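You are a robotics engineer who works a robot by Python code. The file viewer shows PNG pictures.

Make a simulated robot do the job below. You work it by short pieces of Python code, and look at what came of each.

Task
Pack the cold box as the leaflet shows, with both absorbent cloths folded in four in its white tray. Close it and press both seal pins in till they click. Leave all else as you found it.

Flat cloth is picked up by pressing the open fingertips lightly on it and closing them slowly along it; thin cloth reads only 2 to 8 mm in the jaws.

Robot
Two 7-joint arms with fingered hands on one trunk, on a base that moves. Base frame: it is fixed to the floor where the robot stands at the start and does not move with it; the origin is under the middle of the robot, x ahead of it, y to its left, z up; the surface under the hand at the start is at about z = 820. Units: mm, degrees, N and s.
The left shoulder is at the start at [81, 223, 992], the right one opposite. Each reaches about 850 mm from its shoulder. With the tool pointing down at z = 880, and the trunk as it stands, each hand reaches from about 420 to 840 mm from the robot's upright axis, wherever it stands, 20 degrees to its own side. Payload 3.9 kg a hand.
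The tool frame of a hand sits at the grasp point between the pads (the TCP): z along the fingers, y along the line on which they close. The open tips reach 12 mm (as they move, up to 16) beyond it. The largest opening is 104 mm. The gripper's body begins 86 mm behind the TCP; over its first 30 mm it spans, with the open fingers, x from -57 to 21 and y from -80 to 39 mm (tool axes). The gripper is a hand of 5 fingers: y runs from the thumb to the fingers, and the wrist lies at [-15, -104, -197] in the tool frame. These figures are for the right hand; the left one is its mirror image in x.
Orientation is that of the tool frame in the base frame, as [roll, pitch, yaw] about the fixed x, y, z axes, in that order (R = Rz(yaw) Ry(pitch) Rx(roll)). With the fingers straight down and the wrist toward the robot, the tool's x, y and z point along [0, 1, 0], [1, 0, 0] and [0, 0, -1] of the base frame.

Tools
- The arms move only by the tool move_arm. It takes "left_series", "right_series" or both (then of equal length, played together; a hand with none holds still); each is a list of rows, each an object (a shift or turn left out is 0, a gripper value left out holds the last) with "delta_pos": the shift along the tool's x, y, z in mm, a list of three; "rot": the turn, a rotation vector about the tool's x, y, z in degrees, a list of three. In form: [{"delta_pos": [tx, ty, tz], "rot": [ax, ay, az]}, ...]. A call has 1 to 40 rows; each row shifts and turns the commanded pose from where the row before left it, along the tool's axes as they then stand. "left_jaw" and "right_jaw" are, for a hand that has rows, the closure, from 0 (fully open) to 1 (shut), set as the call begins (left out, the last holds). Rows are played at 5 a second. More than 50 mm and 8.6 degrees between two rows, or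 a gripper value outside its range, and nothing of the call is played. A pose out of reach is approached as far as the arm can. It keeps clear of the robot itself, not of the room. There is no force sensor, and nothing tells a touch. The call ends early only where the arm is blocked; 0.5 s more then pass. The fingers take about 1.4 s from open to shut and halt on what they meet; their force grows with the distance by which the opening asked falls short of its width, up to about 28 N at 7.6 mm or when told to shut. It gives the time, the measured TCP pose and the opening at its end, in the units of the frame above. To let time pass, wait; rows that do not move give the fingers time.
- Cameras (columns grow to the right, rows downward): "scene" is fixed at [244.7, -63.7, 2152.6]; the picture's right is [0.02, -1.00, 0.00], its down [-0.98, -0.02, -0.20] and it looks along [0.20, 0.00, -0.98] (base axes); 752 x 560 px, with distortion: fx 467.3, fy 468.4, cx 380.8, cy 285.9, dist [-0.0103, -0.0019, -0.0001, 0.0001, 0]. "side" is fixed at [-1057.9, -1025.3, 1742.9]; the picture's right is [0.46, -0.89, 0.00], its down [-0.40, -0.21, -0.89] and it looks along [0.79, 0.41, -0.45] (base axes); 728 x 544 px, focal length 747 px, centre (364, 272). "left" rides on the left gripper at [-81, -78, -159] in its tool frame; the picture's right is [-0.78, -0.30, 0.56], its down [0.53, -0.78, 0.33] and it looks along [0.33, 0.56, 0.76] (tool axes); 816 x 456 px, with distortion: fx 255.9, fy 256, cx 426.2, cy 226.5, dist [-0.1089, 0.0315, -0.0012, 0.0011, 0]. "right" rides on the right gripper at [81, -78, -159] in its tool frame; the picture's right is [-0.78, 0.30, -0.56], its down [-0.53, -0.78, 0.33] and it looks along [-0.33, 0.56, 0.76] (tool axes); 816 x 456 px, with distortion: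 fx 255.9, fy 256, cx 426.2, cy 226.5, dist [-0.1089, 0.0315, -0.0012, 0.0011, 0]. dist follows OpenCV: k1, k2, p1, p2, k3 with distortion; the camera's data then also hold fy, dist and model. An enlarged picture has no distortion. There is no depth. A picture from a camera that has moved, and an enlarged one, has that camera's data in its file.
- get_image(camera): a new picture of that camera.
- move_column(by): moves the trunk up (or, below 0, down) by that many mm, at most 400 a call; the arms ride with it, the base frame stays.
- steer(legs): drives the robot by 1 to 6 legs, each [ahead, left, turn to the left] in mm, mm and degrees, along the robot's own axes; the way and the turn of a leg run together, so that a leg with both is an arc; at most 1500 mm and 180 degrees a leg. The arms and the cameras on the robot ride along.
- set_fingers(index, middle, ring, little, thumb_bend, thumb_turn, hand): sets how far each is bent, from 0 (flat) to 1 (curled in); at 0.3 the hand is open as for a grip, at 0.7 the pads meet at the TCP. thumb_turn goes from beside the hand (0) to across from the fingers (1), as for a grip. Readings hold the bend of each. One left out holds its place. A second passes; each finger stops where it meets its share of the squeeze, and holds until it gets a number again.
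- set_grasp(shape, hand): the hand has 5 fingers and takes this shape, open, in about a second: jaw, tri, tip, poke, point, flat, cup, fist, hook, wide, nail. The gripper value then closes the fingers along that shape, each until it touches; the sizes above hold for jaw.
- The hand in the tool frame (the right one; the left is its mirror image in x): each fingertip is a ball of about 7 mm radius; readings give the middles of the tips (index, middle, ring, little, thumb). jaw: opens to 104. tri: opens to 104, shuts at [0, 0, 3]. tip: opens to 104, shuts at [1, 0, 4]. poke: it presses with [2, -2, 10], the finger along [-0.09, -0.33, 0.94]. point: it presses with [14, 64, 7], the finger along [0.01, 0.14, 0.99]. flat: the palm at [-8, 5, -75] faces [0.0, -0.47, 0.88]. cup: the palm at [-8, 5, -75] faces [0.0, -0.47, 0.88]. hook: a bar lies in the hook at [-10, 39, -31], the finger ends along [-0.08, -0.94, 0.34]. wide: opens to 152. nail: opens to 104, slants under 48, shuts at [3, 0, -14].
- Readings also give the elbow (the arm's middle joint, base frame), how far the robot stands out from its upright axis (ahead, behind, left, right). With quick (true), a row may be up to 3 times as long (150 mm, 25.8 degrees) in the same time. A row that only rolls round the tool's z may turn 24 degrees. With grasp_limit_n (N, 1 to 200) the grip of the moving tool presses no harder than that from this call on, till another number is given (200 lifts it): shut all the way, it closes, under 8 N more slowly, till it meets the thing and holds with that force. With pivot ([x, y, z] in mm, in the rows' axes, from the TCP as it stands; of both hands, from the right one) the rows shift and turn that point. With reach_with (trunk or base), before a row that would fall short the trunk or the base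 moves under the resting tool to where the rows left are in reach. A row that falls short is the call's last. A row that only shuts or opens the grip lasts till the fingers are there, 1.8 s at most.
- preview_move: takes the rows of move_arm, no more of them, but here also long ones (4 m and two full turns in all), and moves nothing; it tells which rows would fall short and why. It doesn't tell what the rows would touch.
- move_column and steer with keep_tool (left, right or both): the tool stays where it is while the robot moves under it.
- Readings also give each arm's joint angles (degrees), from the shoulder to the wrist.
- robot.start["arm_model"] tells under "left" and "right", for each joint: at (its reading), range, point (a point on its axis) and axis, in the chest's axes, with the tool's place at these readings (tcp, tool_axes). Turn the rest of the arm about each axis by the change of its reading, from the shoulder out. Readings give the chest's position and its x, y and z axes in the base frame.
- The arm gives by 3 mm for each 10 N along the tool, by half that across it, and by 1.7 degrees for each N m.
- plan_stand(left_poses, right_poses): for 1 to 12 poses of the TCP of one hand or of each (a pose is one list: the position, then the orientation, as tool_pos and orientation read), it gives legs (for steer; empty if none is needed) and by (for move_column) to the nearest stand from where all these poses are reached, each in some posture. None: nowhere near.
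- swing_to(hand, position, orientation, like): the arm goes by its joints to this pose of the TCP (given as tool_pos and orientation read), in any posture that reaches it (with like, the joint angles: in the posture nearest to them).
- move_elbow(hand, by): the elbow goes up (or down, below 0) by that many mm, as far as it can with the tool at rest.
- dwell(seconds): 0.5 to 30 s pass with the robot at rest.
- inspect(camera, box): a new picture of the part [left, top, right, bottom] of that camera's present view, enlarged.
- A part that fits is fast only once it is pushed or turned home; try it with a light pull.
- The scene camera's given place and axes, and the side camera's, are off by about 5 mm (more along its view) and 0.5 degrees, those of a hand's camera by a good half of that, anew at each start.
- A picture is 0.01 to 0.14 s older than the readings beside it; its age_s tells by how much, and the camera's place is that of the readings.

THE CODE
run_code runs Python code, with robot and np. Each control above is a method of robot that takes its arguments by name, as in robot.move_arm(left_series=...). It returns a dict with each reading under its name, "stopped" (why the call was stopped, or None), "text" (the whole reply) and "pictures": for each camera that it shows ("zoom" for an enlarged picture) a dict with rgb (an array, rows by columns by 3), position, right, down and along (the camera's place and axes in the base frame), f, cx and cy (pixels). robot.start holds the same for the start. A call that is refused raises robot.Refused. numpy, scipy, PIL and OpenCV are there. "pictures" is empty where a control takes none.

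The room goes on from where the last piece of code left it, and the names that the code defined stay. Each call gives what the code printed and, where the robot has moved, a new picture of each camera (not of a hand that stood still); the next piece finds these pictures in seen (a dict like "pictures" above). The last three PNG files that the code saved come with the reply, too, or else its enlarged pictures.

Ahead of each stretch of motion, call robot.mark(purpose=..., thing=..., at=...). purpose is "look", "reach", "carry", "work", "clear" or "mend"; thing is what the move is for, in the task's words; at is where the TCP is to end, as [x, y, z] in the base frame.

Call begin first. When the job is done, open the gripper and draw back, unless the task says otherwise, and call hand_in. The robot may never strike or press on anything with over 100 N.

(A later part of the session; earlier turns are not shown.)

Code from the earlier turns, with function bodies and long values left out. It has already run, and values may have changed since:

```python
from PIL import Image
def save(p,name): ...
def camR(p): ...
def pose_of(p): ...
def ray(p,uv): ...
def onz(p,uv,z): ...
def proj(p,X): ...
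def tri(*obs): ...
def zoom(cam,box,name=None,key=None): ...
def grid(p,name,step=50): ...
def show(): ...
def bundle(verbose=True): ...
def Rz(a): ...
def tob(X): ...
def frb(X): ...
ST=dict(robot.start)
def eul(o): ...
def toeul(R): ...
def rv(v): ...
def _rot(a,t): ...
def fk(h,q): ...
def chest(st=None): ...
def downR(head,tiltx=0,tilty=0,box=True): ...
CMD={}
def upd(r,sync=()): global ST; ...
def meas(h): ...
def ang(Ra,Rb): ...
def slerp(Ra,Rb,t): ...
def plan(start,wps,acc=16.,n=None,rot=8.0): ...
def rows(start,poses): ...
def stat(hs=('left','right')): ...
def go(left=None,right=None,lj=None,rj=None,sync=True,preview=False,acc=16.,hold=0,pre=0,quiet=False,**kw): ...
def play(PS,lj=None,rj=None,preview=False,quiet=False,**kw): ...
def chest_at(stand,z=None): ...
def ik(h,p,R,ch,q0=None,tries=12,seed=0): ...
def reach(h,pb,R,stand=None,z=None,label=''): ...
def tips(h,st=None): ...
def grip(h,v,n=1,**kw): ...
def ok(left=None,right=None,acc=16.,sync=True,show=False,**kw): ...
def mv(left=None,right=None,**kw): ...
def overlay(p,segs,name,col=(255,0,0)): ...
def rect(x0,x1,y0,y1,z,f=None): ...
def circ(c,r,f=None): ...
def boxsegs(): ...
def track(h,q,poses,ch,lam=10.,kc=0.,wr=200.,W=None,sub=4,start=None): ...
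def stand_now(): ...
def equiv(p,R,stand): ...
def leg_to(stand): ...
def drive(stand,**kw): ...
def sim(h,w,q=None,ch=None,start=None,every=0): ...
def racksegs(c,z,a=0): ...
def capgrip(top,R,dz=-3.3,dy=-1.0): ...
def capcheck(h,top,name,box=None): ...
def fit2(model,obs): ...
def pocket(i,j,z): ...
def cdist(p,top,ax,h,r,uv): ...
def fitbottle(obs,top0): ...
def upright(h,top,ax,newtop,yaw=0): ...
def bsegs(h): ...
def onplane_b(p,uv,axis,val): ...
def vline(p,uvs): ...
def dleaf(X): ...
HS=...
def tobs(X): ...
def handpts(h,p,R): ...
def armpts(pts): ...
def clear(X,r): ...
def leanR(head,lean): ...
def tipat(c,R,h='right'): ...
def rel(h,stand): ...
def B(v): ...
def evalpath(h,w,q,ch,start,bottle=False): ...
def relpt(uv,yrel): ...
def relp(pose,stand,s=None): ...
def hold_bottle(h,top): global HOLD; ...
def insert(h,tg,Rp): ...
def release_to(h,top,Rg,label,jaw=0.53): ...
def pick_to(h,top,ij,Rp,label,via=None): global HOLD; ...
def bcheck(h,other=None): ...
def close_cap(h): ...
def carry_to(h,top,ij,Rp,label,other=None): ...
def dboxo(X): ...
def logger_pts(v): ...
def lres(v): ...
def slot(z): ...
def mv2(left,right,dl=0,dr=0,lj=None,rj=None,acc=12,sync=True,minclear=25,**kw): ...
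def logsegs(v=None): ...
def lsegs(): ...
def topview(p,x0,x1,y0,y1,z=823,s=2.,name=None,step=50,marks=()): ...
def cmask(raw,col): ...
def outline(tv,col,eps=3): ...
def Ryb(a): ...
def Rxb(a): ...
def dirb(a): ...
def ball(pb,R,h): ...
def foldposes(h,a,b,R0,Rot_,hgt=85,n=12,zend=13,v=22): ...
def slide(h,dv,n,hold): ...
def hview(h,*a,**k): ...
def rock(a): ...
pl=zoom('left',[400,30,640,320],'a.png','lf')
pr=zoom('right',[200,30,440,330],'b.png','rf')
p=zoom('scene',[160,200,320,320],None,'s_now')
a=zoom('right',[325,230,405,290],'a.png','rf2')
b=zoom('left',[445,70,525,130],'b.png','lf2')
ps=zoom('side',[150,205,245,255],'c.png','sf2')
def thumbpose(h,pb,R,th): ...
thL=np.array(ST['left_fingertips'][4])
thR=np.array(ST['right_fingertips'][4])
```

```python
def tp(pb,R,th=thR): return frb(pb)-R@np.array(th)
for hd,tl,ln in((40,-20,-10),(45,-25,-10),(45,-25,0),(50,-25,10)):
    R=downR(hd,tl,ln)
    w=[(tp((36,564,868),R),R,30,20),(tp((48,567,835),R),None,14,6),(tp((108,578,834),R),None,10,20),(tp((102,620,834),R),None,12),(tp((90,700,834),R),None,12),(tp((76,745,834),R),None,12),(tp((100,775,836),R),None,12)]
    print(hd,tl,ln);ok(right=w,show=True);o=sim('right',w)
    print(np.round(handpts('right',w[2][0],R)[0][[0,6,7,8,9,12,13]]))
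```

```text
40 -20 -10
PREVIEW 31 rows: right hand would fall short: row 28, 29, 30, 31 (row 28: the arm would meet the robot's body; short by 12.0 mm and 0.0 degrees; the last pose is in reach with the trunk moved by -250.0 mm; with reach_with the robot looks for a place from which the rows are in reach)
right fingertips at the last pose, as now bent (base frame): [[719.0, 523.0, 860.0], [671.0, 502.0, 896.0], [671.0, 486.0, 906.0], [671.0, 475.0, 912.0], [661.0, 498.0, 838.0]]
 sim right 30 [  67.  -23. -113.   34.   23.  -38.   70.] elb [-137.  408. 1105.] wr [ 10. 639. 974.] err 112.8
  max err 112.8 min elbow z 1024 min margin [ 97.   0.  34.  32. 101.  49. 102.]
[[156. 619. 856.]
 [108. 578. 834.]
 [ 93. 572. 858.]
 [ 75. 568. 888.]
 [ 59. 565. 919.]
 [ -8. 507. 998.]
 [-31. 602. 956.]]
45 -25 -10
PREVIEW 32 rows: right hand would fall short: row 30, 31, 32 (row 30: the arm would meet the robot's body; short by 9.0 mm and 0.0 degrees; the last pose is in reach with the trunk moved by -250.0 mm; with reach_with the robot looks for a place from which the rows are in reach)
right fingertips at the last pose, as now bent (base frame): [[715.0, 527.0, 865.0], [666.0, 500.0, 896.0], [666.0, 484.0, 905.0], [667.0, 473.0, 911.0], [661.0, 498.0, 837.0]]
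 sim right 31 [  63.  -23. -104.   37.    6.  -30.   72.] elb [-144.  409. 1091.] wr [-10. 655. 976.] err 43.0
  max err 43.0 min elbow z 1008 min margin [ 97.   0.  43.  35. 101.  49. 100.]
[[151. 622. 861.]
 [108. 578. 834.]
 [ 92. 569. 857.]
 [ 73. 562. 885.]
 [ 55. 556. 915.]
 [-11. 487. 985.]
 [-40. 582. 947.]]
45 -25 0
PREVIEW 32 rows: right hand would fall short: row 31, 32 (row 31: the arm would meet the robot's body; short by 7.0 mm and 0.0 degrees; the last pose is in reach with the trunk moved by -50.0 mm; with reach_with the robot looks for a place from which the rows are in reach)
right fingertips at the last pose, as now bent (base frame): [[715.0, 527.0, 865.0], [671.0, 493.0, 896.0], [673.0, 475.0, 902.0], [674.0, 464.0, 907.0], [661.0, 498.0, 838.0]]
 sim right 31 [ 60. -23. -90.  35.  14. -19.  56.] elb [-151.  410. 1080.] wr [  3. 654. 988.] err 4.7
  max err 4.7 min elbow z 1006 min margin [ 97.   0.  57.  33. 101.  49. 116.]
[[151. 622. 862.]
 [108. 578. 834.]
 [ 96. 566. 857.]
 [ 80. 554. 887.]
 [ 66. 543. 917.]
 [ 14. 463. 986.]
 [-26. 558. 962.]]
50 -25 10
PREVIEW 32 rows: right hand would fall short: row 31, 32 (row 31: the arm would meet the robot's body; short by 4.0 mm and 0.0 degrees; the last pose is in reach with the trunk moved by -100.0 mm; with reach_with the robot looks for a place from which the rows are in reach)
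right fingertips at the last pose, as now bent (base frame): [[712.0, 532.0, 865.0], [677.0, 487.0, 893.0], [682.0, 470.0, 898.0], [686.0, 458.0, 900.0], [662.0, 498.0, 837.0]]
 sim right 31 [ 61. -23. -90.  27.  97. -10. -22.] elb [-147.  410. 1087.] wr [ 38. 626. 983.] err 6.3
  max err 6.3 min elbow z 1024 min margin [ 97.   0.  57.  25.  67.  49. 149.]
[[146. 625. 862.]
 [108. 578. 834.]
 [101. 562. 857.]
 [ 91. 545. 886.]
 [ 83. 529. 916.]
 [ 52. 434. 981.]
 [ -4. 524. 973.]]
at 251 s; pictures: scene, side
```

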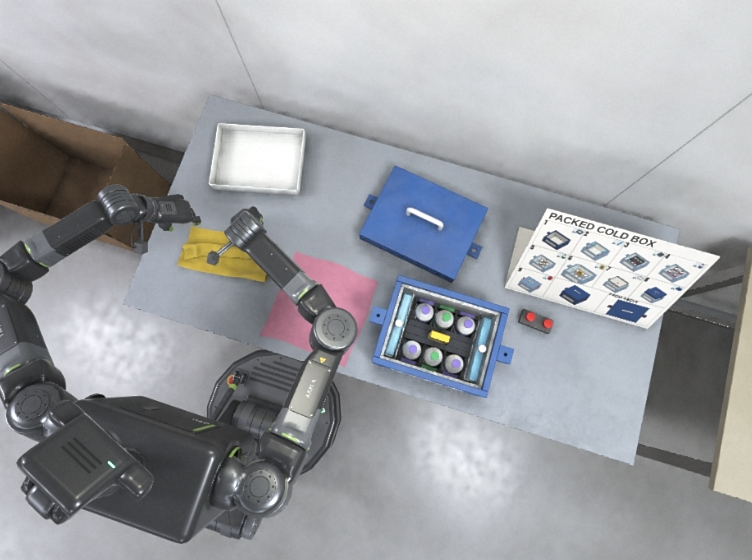

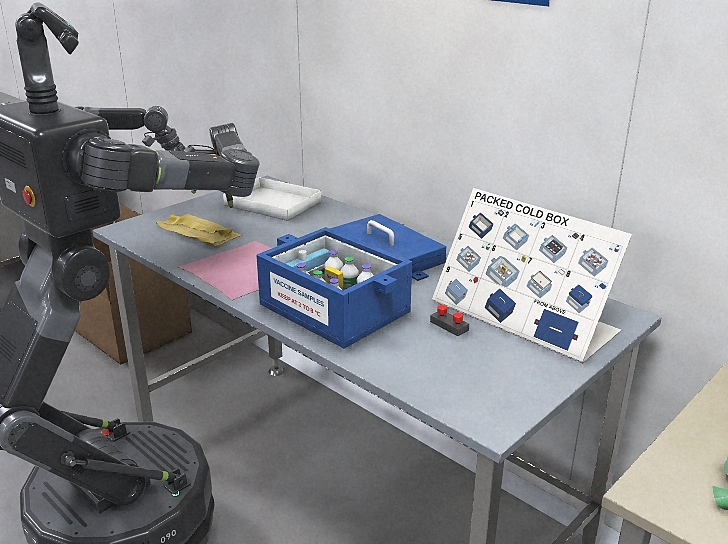

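```python
RS=downR(50,-27,5)
w=[(tp((40,564,872),RS),RS,30,20),(tp((49,567,835),RS),None,14,6),(tp((112,578,834),RS),None,10)]
robot.mark(purpose='mend',thing='yellow absorbent cloth (turned-back edge)',at=[float(x) for x in w[-1][0]])
mv2(None,w)
print(tobs(tips('right'))[[0,4]])
pl=zoom('left',[400,30,640,320],'a.png','lf')
ps=zoom('side',[150,205,245,255],'c.png','sf2')
```

```text
rows 17 hand-hand clearance 83
left base [637.1 482.2 926.6] box [ 81.9 752.5 926.6] ori [-167.8   -5.2   17.9] | off cmd [-0.1 -0.2  0. ] 0.1 deg | w 52.1 tip [0.5, 0.93, 0.95, 0.96, 0.5, 1.0] 
   q [69.3, 55.4, -75.8, 93.4, 81.6, -62.3, -20.9] elbow(box) [-209.9  965.7 1162. ]
right base [641.6 321.1 852.6] box [131.  599.  852.6] ori [153.   -4.5 126.1] | off cmd [-0.  -0.7  0.4] 0.1 deg | w 51.7 tip [0.5, 0.93, 0.95, 0.96, 0.5, 1.0] 
   q [57.5, 14.1, -84.1, 70.7, 47.0, -13.6, 19.4] elbow(box) [-133.1  199.8 1056. ]
t 255.5 robot(box) [-419.6  484.8] -0.5 chest [61.0, 372.5, 1230.3] stopped None
[[151.8 623.5 864.4]
 [112.1 577.3 834.4]]
at 256 s; pictures: scene, right, side, a.png, c.png
```

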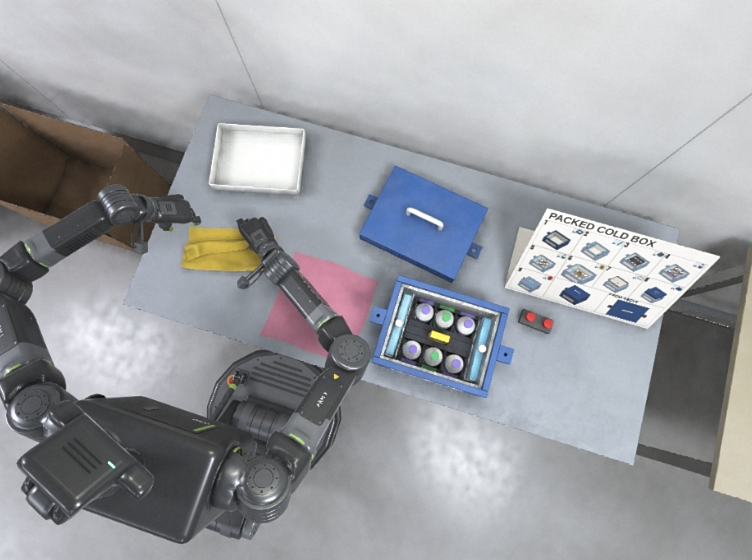

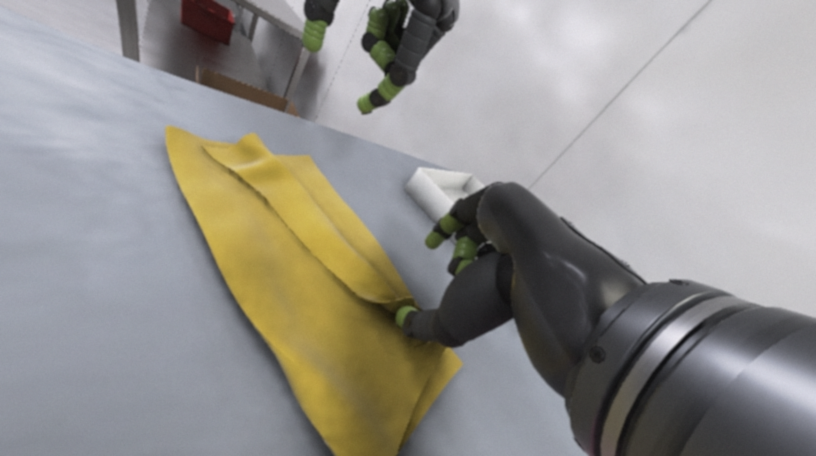

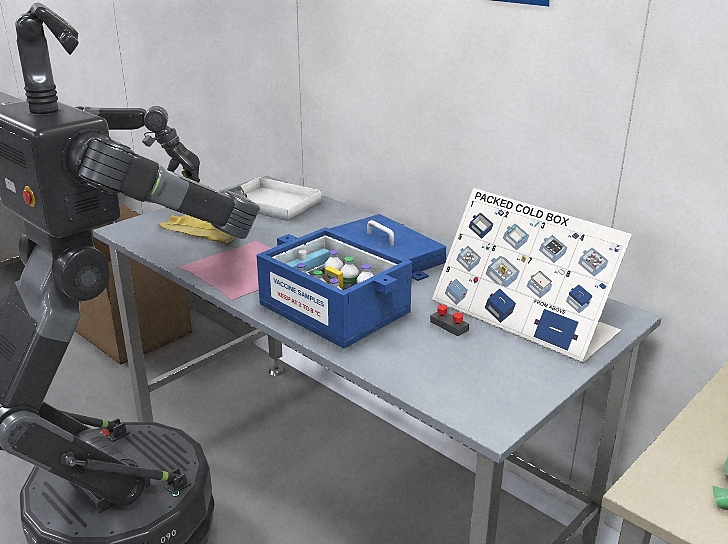

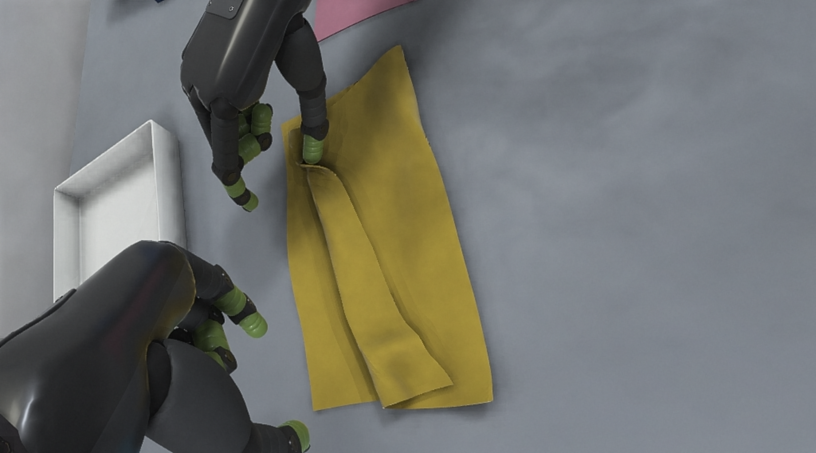

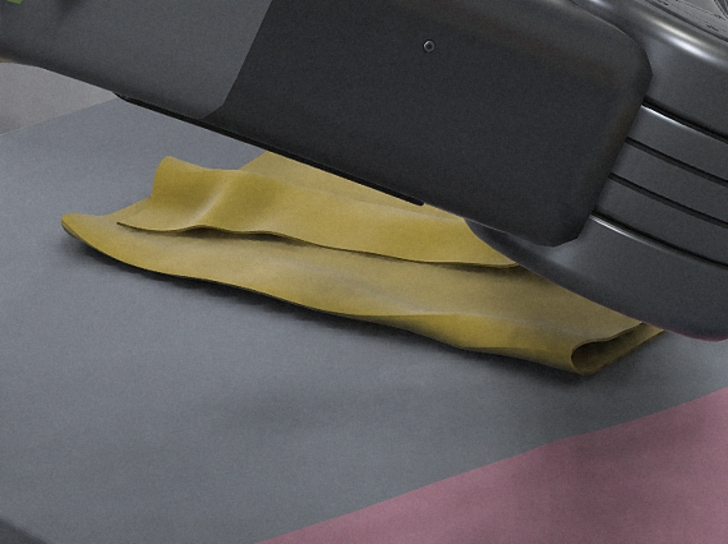

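```python
a=zoom('right',[340,265,480,375],'a.png','rf2')
b=zoom('left',[420,85,520,175],'b.png','lf2')
t2=topview(pl,-50,200,480,820,z=827,s=2.6,name='c.png',step=25,marks=[tobs(tips('right'))[4]])
```

```text
at 256 s; pictures: a.png, b.png, c.png
```

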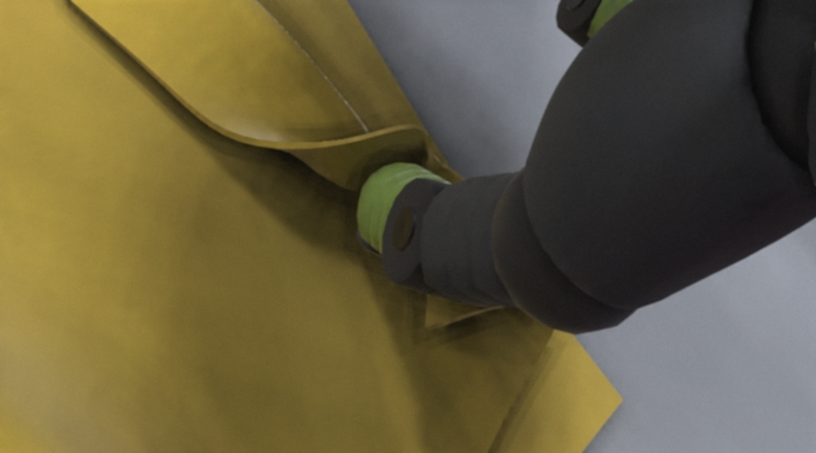

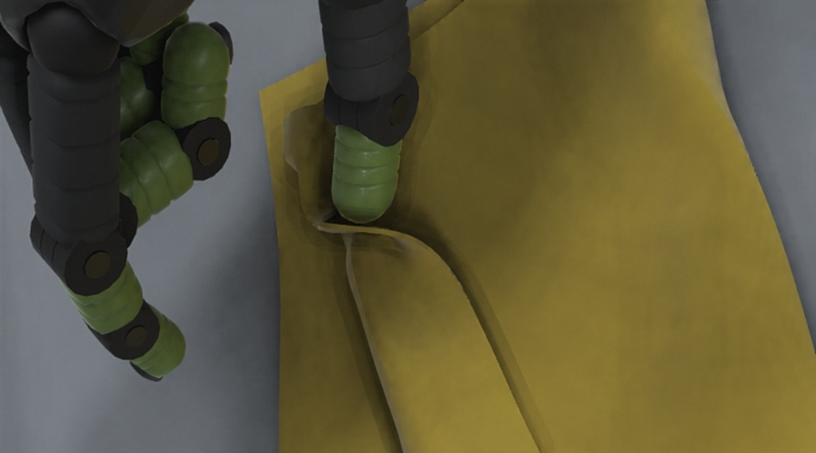

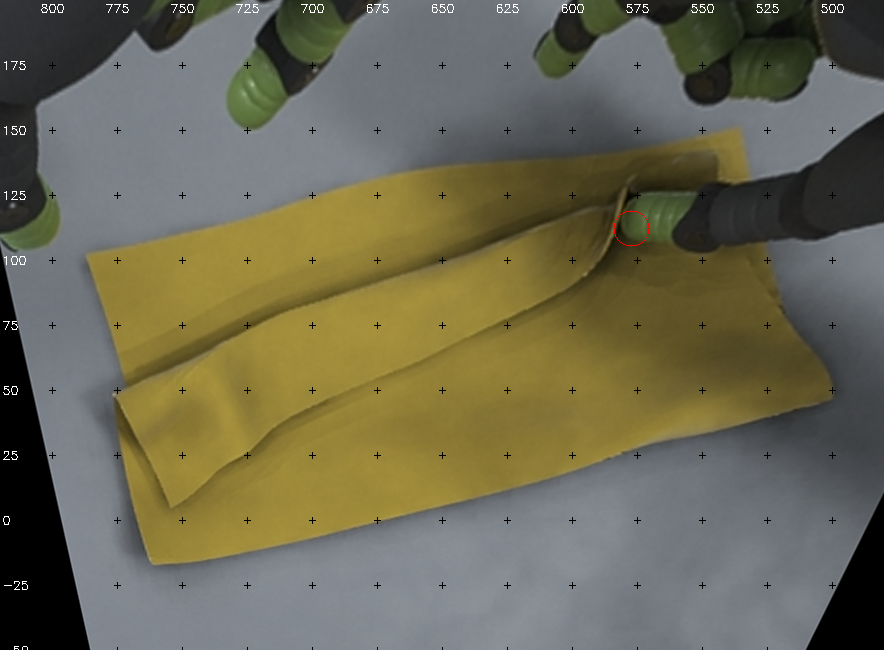

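```python
c=outline(t2,'y',eps=2)
def spine(y): return np.interp(y,[502,565,600,650,700,745,762],[48,31,20,7,-6,-16,-17])
def pinchpose(h,thumb_xy,hd,sep,z=829.5,tilt=-1.,lean=0):
    R=downR(hd,tilt,lean);u=np.array([np.cos(np.radians(hd)),np.sin(np.radians(hd))])
    m=np.array([*(np.array(thumb_xy)+u*sep/2),z]);return ball(m,R,h),R,m
jaw_of=lambda sep:1-(sep-15)/104
SP={}
for h,y,hd in(('left',735,-14),('right',528,42)):
    SP[h]=pinchpose(h,(spine(y)-8,y),hd,58);print(h,SP[h][2],jaw_of(58))
wl=[(SP['left'][0]+[0,0,45],SP['left'][1],35,20),(SP['left'][0]+[0,0,16],None,15)]
p,R=meas('right')
wr=[(p+B([-22,-8,4]),None,12,10),(p+B([-45,-20,40]),None,25,20),(SP['right'][0]+[0,0,45],SP['right'][1],30,15),(SP['right'][0]+[0,0,16],None,15)]
print(ok(wl,wr,show=True));sim('left',wl);sim('right',wr)
a_,b_=handpts('left',*SP['left'][:2]),handpts('right',*SP['right'][:2]);print((np.linalg.norm(a_[0][:,None]-b_[0][None],axis=2)-a_[1][:,None]-b_[1][None]).min())
```

```text
y area 29974 (0.44 of flat) [(149, 536), (140, 585), (134, 659), (115, 726), (102, 785), (52, 771), (47, 776), (32, 774), (-16, 761), (-16, 742), (16, 609), (31, 569), (46, 502), (55, 501), (79, 519), (107, 527), (103, 551), (107, 560), (107, 576), (112, 582), (126, 575), (129, 533)]
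left [  6.4 728.  829.5] 0.5865384615384616
right [ 54.5 547.4 829.5] 0.5865384615384616
PREVIEW 10 rows: every row is in reach
left fingertips at the last pose, as now bent (base frame): [[586.0, 463.0, 846.0], [558.0, 490.0, 896.0], [564.0, 506.0, 904.0], [569.0, 516.0, 911.0], [529.0, 497.0, 846.0]]
right fingertips at the last pose, as now bent (base frame): [[584.0, 307.0, 846.0], [554.0, 282.0, 896.0], [558.0, 267.0, 905.0], [561.0, 256.0, 911.0], [524.0, 278.0, 845.0]]
True
 sim left 9 [ 47.  64. -75. 117.  31. -51.  55.] elb [-279.  997. 1122.] wr [ -94.  769. 1045.] err 0.1
  max err 0.2 min elbow z 1122 min margin [101.  79.  71.  25.  83.  53. 117.]
 sim right 9 [ 57.  17. -79.  90.  38. -57.  33.] elb [-138.  187. 1056.] wr [ -15.  464. 1044.] err 0.1
  max err 0.2 min elbow z 1041 min margin [112.  38.  64.  51. 119.  57. 139.]
64.36187128914598
at 256 s; pictures: scene, side
```

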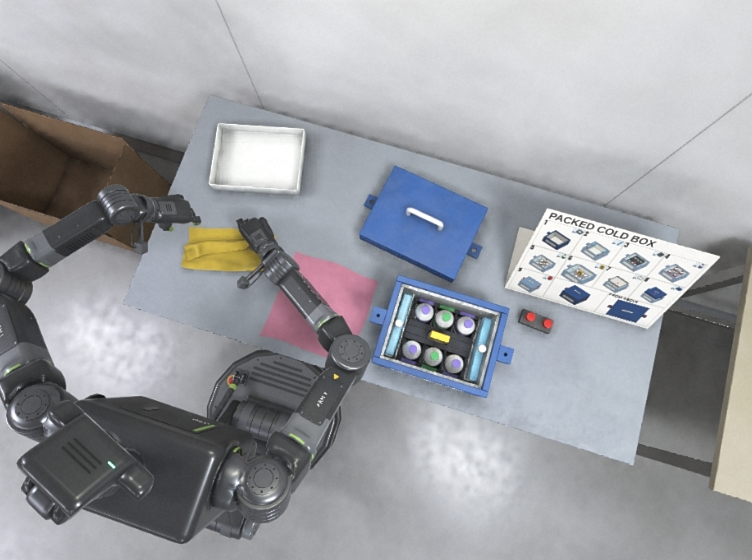

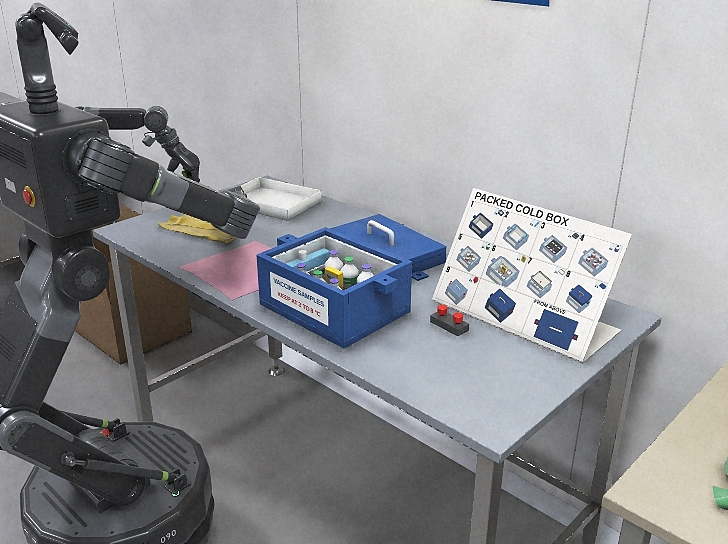

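```python
for h,y,hd in(('left',724,-12),('right',533,38)):
    SP[h]=pinchpose(h,(spine(y)-8,y),hd,55);print(h,SP[h][2],jaw_of(55))
wl=[(SP['left'][0]+[0,0,45],SP['left'][1],35,20),(SP['left'][0]+[0,0,16],None,15)]
wr=[(p+B([-22,-8,4]),None,12,10),(p+B([-45,-20,40]),None,25,20),(SP['right'][0]+[0,0,45],SP['right'][1],30,15),(SP['right'][0]+[0,0,16],None,15)]
robot.mark(purpose='mend',thing='yellow absorbent cloth (its fold)',at=[float(x) for x in SP['right'][0]])
mv2(wl,wr,dl=1,lj=jaw_of(55),rj=jaw_of(55))
for h in SP:print(h,tobs(tips(h))[[0,4]].round(1))
pl=zoom('left',[370,170,560,360],'a.png','l_now')
pr=zoom('right',[290,170,480,360],'b.png','r_now')
p_=zoom('scene',[160,200,320,320],None,'s_now')
M=list(tobs(tips('left'))[[0,4]])+list(tobs(tips('right'))[[0,4]])
topview(pl,-60,120,640,800,z=826,s=2.6,name='t1.png',step=25,marks=M);topview(pr,-30,150,470,630,z=826,s=2.6,name='t2.png',step=25,marks=M)
Image.fromarray(np.hstack([np.array(Image.open('t%d.png'%i)) for i in(1,2)])).save('c.png')
Image.open('a.png').save('a.png');Image.open('b.png').save('b.png');Image.open('c.png').save('c.png')
```

```text
left [  7.6 718.3 829.5] 0.6153846153846154
right [ 53.3 549.9 829.5] 0.6153846153846154
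rows 12 hand-hand clearance 41
left base [556.1 470.2 849. ] box [  7.5 718.5 849. ] ori [179.1   0.3  61.6] | off cmd [-0.5 -0.1 -0. ] 0.4 deg | w 40.9 tip [0.54, 0.93, 0.95, 0.96, 0.55, 1.0] 
   q [47.6, 62.7, -75.7, 117.8, 29.4, -52.9, 58.1] elbow(box) [-273.1  990.  1120. ]
right base [553.8 295.3 848.4] box [ 53.8 549.9 848.4] ori [178.7   0.1 111.9] | off cmd [ 0.1  0.1 -0.6] 0.3 deg | w 40.3 tip [0.54, 0.93, 0.95, 0.96, 0.54, 1.0] 
   q [54.2, 15.5, -76.5, 90.6, 33.0, -60.3, 37.2] elbow(box) [-144.2  191.4 1043. ]
t 259.0 robot(box) [-419.6  484.8] -0.5 chest [60.3, 372.7, 1229.8] stopped None
left [[ 33.5 713.3 845.3]
 [-19.9 724.5 845.4]]
right [[ 75.3 567.3 844.9]
 [ 31.2 531.9 845.3]]
at 259 s; pictures: scene, right, left, side, a.png, b.png, c.png
```

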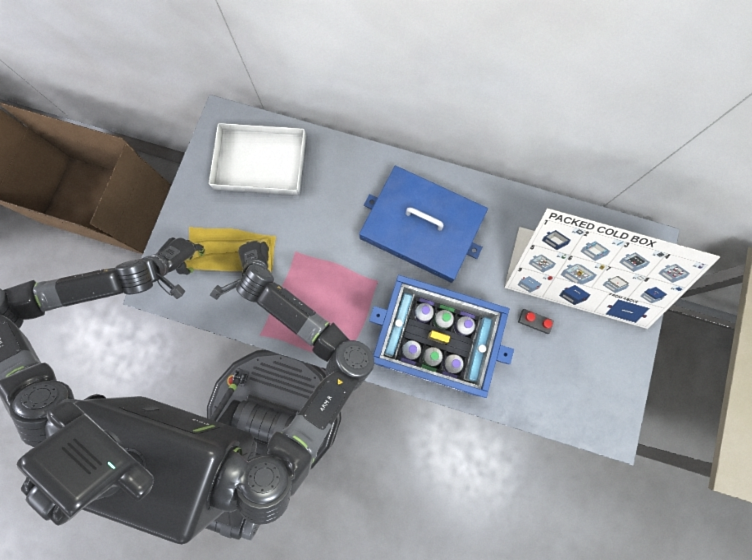

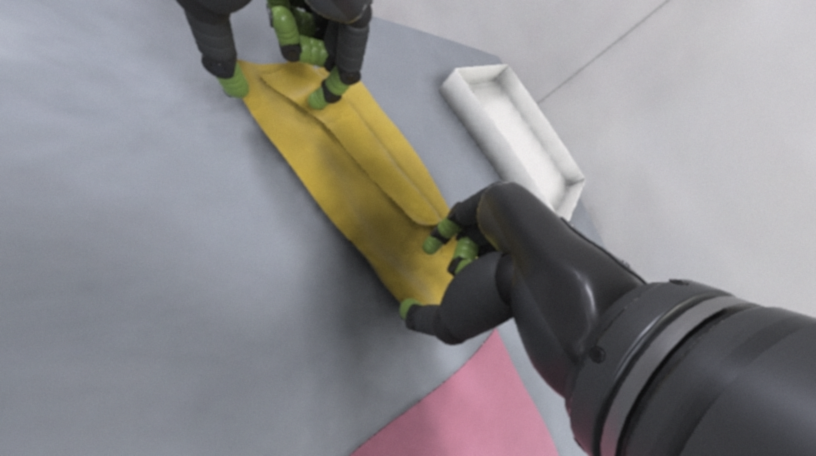

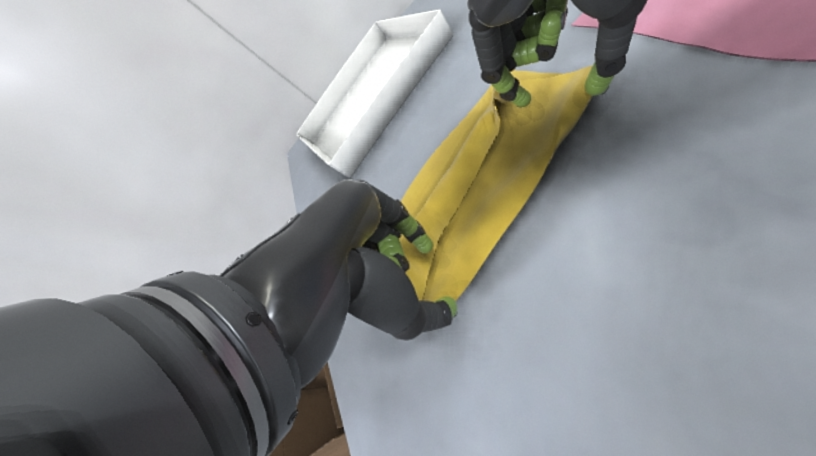

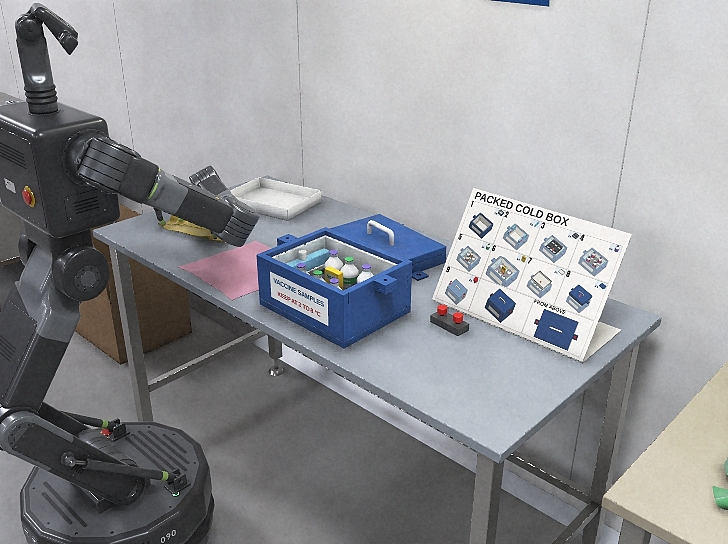

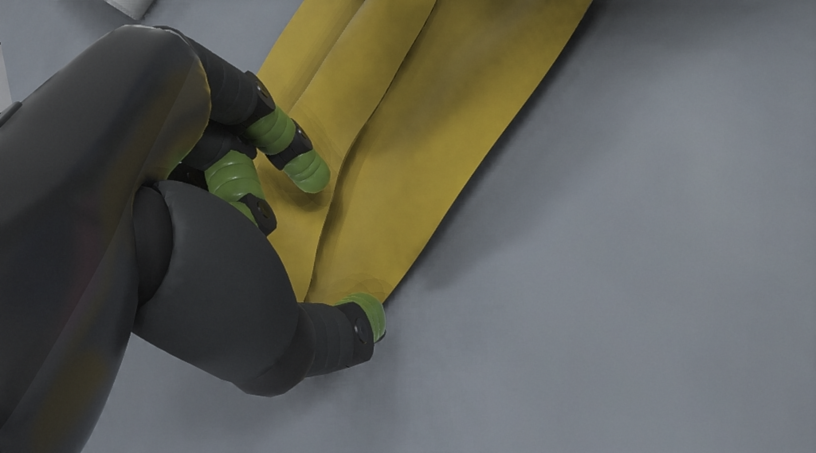

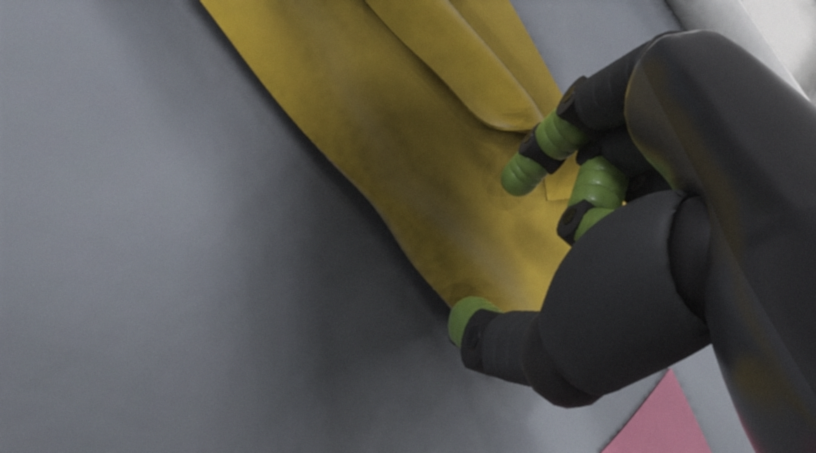

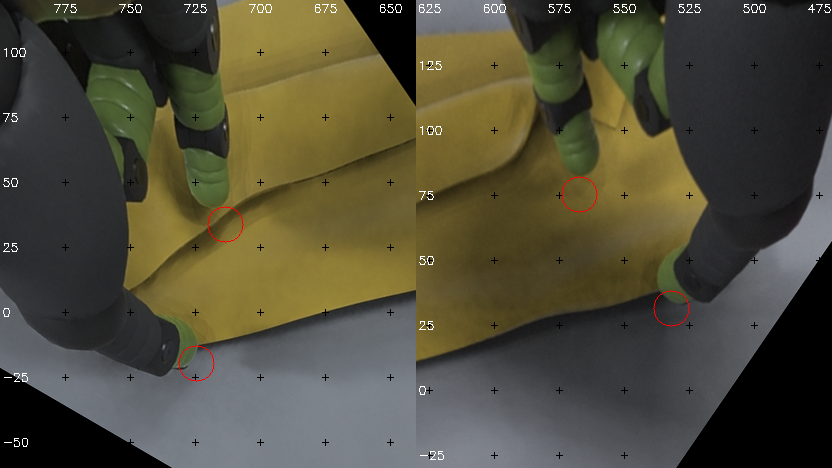

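```python
PL=SP['left'][0]+B([-2,-5,-0.6]);PR=SP['right'][0]+B([0,0,-0.6])
robot.mark(purpose='mend',thing='yellow absorbent cloth (its fold)',at=[float(x) for x in PR])
mv(left=[(PL,SP['left'][1],7)],right=[(PR,SP['right'][1],7)],quiet=True)
for h in SP:print(h,tobs(tips(h))[[0,4]].round(1))
play({h:[CMD[h]]*8 for h in SP},lj=1.0,rj=1.0,grasp_limit_n=7)
for h in SP:print(h,ST[h+'_fingertips'],tobs(tips(h))[[0,4]].round(1))
pl=zoom('left',[395,235,495,315],'a.png','l_now')
pr=zoom('right',[360,235,460,315],'b.png','r_now')
```

```text
left [[ 32.7 709.3 829.7]
 [-20.8 720.  829.4]]
right [[ 75.2 567.7 829.1]
 [ 31.  532.2 830.1]]
left base [554.2 465.7 834.9] box [  6.9 713.7 834.9] ori [178.6   0.2  62.1] | off cmd [ 0.9 -0.3  2.5] 0.5 deg | w 0.0 tip [0.67, 0.94, 0.96, 0.98, 0.7, 1.0] 
   q [45.6, 61.1, -75.8, 116.6, 25.9, -52.5, 60.0] elbow(box) [-271.7  985.2 1110. ]
right base [553.2 295.7 833.4] box [ 53.2 550.1 833.4] ori [179.3  -0.1 111.9] | off cmd [-0.5  0.5  1. ] 0.3 deg | w 0.0 tip [0.69, 0.95, 0.97, 0.98, 0.69, 1.0] 
   q [53.1, 14.9, -76.9, 88.5, 32.6, -58.8, 36.7] elbow(box) [-147.2  194.7 1038. ]
t 262.5 robot(box) [-419.6  484.8] -0.5 chest [59.7, 372.6, 1229.8] stopped None
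left [[-1.2, 4.7, 4.0], [9.4, -4.5, -48.7], [25.0, -6.9, -57.1], [36.3, -7.8, -63.8], [-1.0, -10.4, 3.9]] [[ 11.3 711.5 831. ]
 [ -3.4 714.8 830.8]]
right [[1.6, 4.0, 4.4], [-8.9, -4.4, -50.4], [-24.5, -6.2, -57.7], [-37.2, -8.2, -64.6], [0.3, -10.8, 4.4]] [[ 55.4 553.8 829.1]
 [ 44.5 543.7 828.9]]
at 263 s; pictures: scene, right, left, side, a.png, b.png
```

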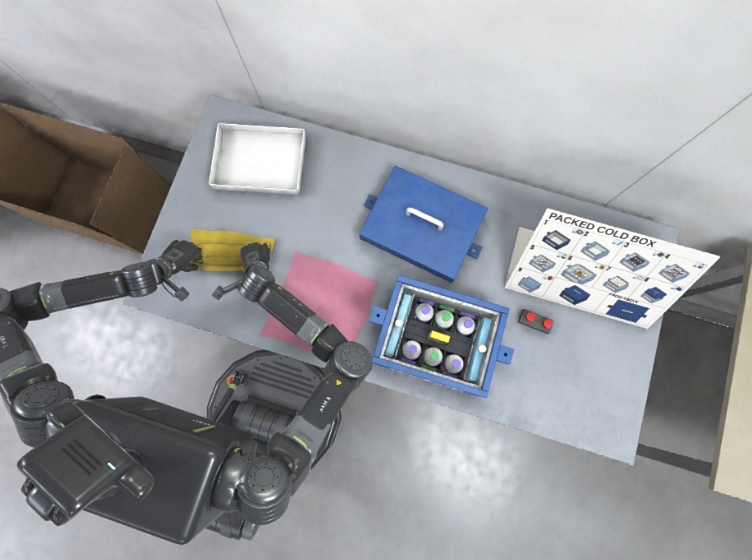

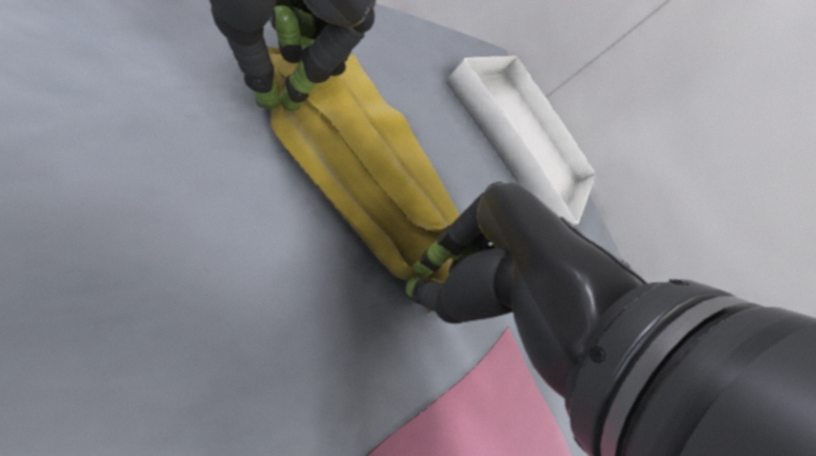

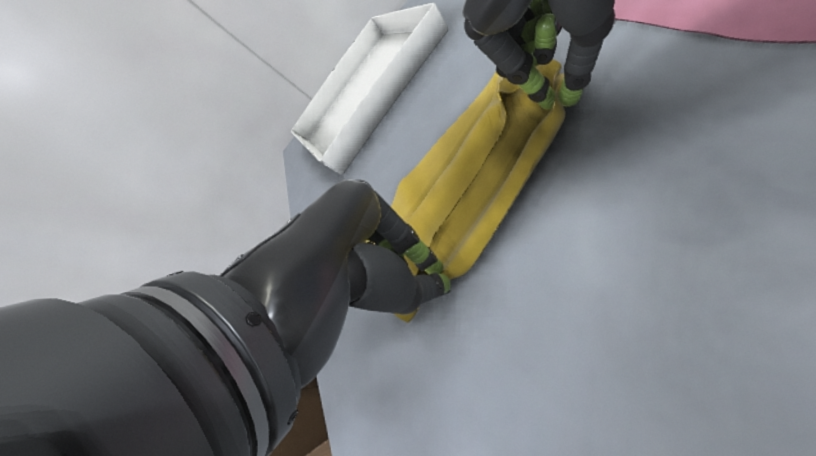

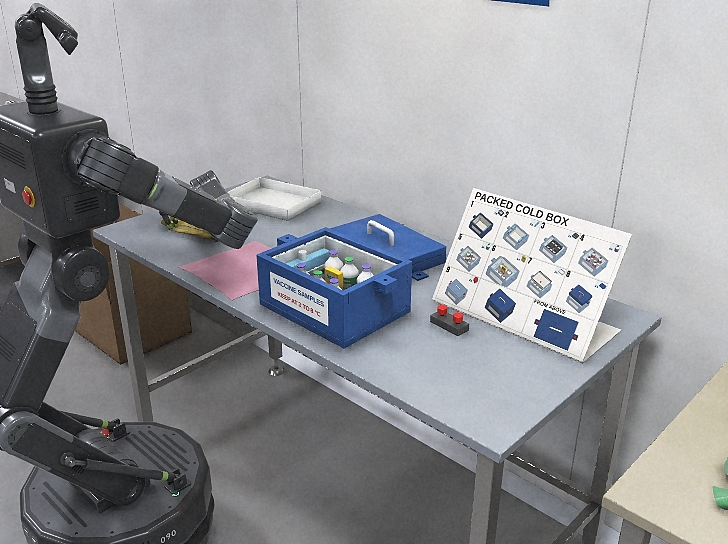

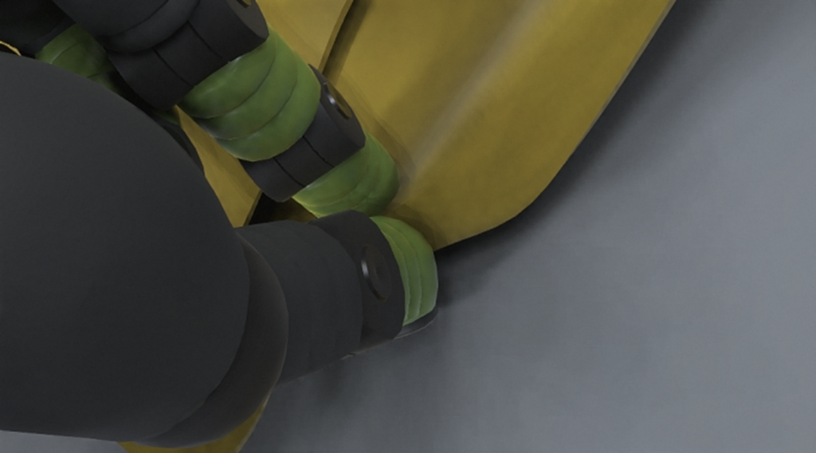

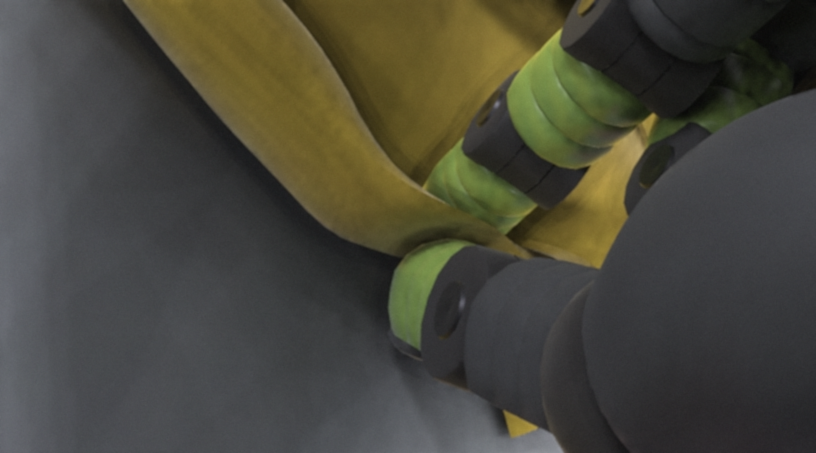

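```python
pr=zoom('right',[235,65,325,135],'a.png','r_l')
pl=zoom('left',[520,65,610,135],'b.png','l_r')
ps=zoom('side',[150,205,245,255],'c.png','sf2')
```

```text
at 263 s; pictures: a.png, b.png, c.png
```

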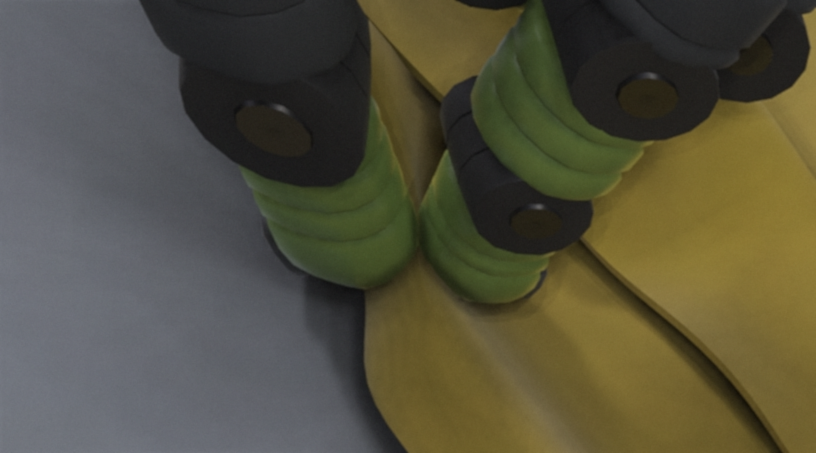

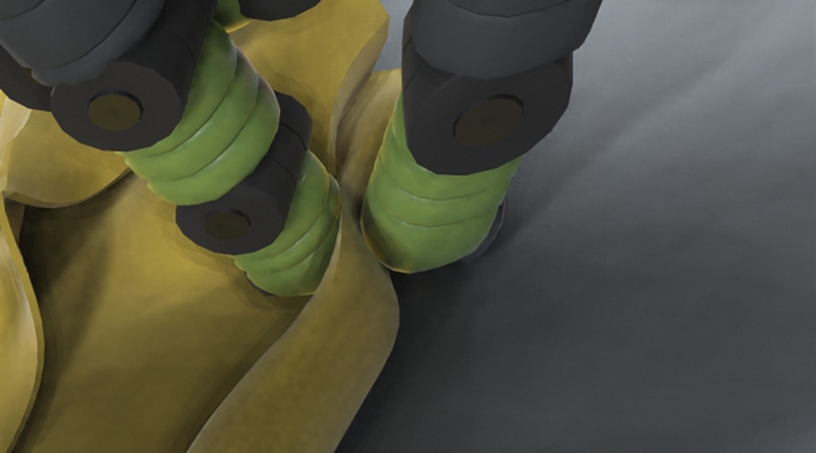

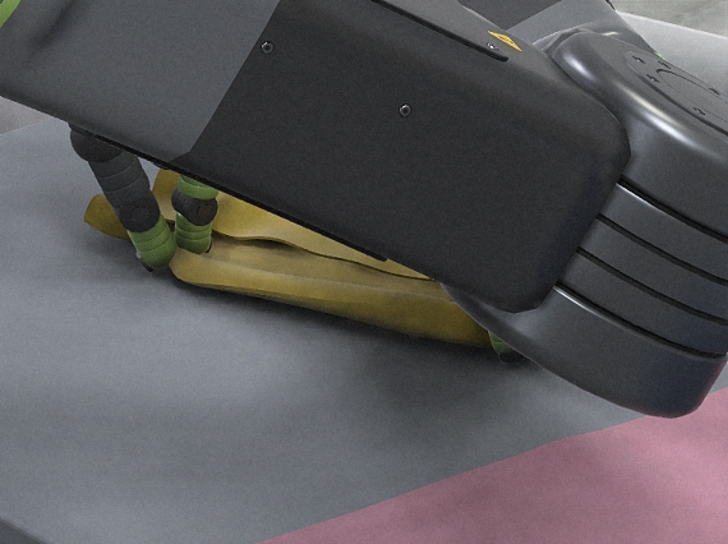

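```python
SP['left']=pinchpose('left',(-17,706),-20,58,tilt=0.5);print(SP['left'][2])
p,R=meas('left')
wl=[(p+[0,0,14],None,6,8),(SP['left'][0]+[0,0,17],SP['left'][1],12)]
robot.mark(purpose='mend',thing='yellow absorbent cloth (its fold)',at=[float(x) for x in SP['left'][0]])
a_,b_=handpts('left',*SP['left'][:2]),handpts('right',*meas('right'));print((np.linalg.norm(a_[0][:,None]-b_[0][None],axis=2)-a_[1][:,None]-b_[1][None]).min())
mv(left=wl,lj=jaw_of(58),grasp_limit_n=12,hold=1)
M=list(tobs(tips('left'))[[0,4]]);print(M)
pr=zoom('right',[235,55,385,185],'a.png','r_l')
pl=zoom('left',[370,170,560,360],'b.png','l_now')
topview(pl,-60,120,620,800,z=828,s=3,name='c.png',step=25,marks=M);
```

```text
[ 10.3 696.1 829.5]
31.235364952289487
left base [553.  448.9 848.2] box [ 10.4 697.2 848.2] ori [-179.1   -0.4   53.7] | off cmd [-0.1  0.8 -1.8] 0.6 deg | w 41.6 tip [0.52, 0.93, 0.95, 0.96, 0.54, 1.0] 
   q [50.4, 59.8, -77.1, 115.6, 35.5, -51.8, 48.2] elbow(box) [-257.7  979.9 1116. ]
t 264.3 robot(box) [-419.6  484.8] -0.5 chest [60.1, 372.7, 1229.8] stopped None
[array([ 38.1, 687.2, 843.4]), array([-17.8, 707.8, 846.2])]
at 264 s; pictures: scene, left, side, a.png, b.png, c.png
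```

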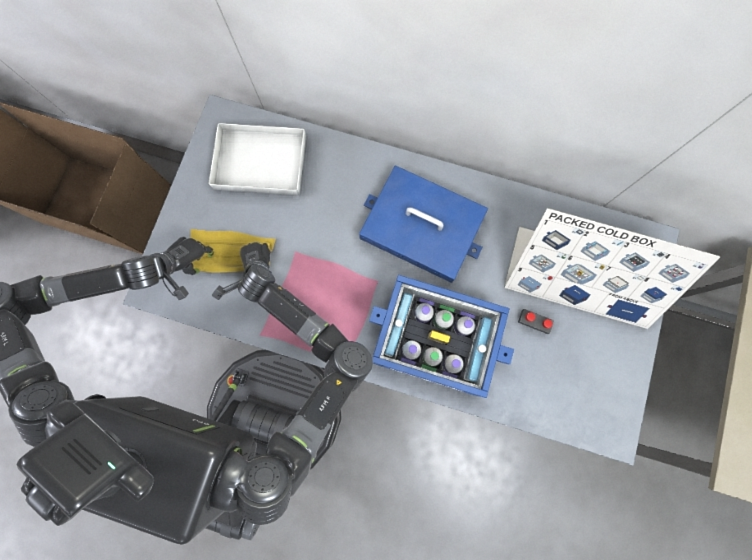

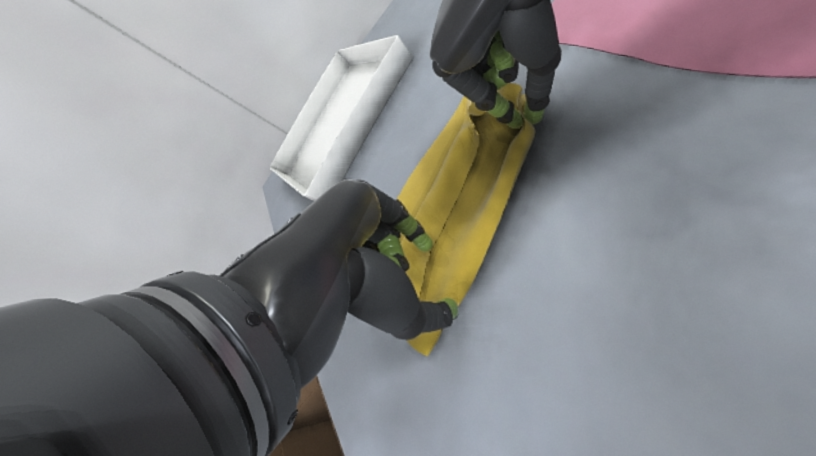

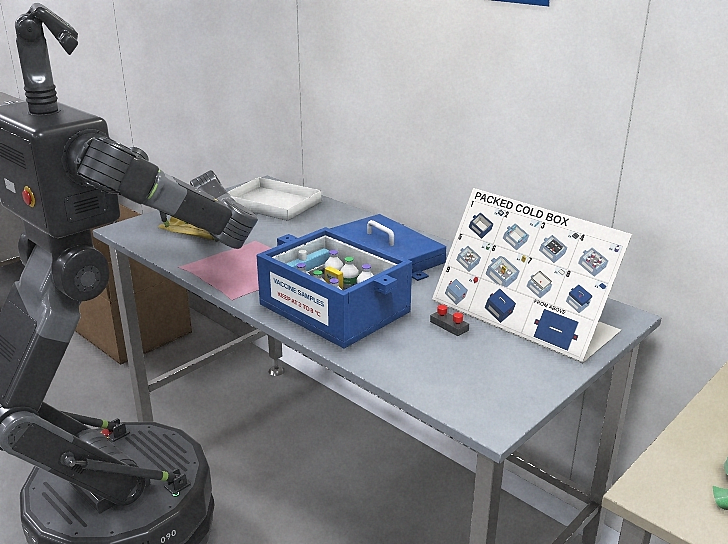

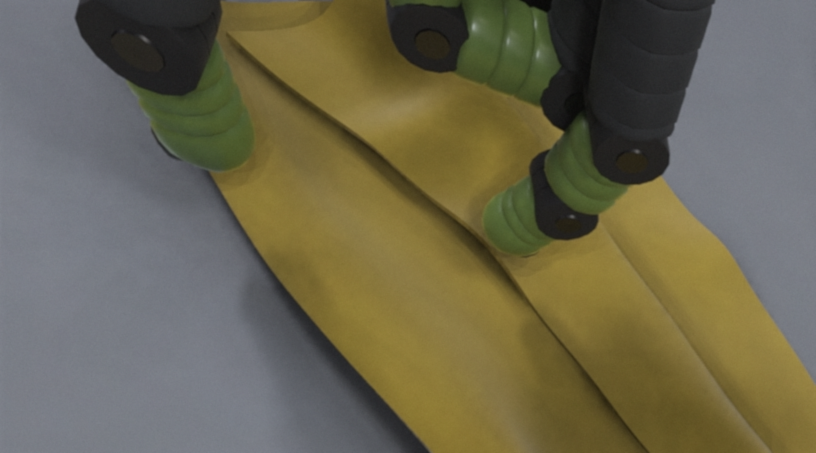

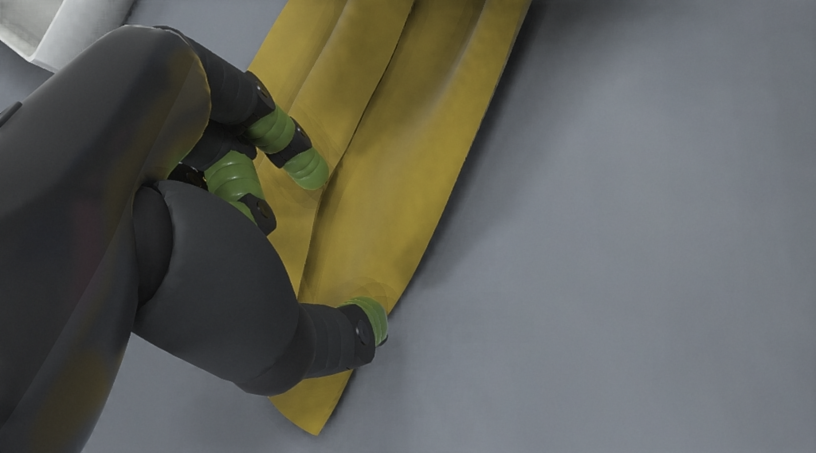

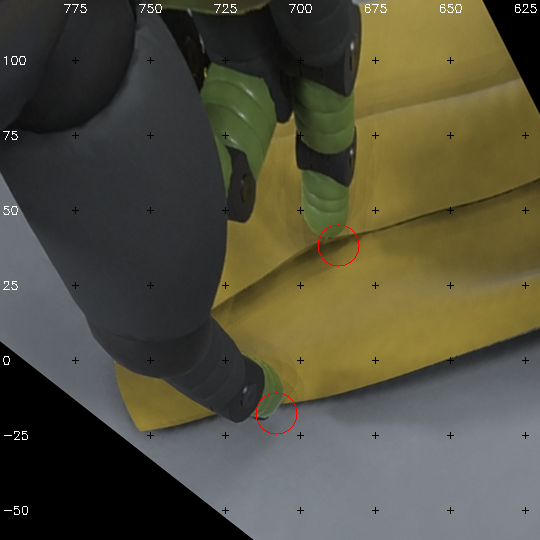

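```python
SP['left']=pinchpose('left',(-23,707),-20,58,z=828.4,tilt=-1.8)
mv(left=[(SP['left'][0],SP['left'][1],7)],quiet=True)
print(tobs(tips('left'))[[0,4]].round(1))
p,R=CMD['left'];d=B([7.5,-2,0])
play({'left':[(p+d*f,R) for f in(0,0,0.15,0.35,0.6,0.8,1,1,1)]},lj=1.0,grasp_limit_n=7)
for h in SP:print(h,ST[h+'_fingertips'],tobs(tips(h))[[0,4]].round(1))
pr=zoom('right',[250,80,340,150],'a.png','r_l')
pl=zoom('left',[395,235,495,315],'b.png','l_now')
```

```text
[[ 31.9 686.7 829.6]
 [-23.1 706.8 829.8]]
left base [553.2 446.5 833.1] box [ 11.3 694.9 833.1] ori [178.3   0.3  53.7] | off cmd [-1.  -0.3  1.2] 0.4 deg | w 0.0 tip [0.68, 0.98, 0.99, 1.0, 0.7, 1.0] 
   q [47.0, 59.6, -76.7, 114.5, 30.2, -47.7, 50.7] elbow(box) [-264.   980.2 1108. ]
t 268.1 robot(box) [-419.6  484.8] -0.5 chest [59.7, 372.7, 1229.8] stopped None
left [[-0.4, 6.1, 5.1], [9.3, -3.0, -54.4], [23.9, -6.4, -61.2], [36.7, -7.5, -66.9], [-0.7, -9.4, 4.7]] [[ 17.  692.4 828.2]
 [  2.3 697.4 828.1]]
right [[1.6, 4.0, 4.4], [-7.9, -1.6, -58.9], [-25.3, -4.1, -66.5], [-36.8, -4.8, -70.3], [0.3, -10.8, 4.4]] [[ 55.5 553.9 829.2]
 [ 44.6 543.7 829. ]]
at 268 s; pictures: scene, left, side, a.png, b.png
```

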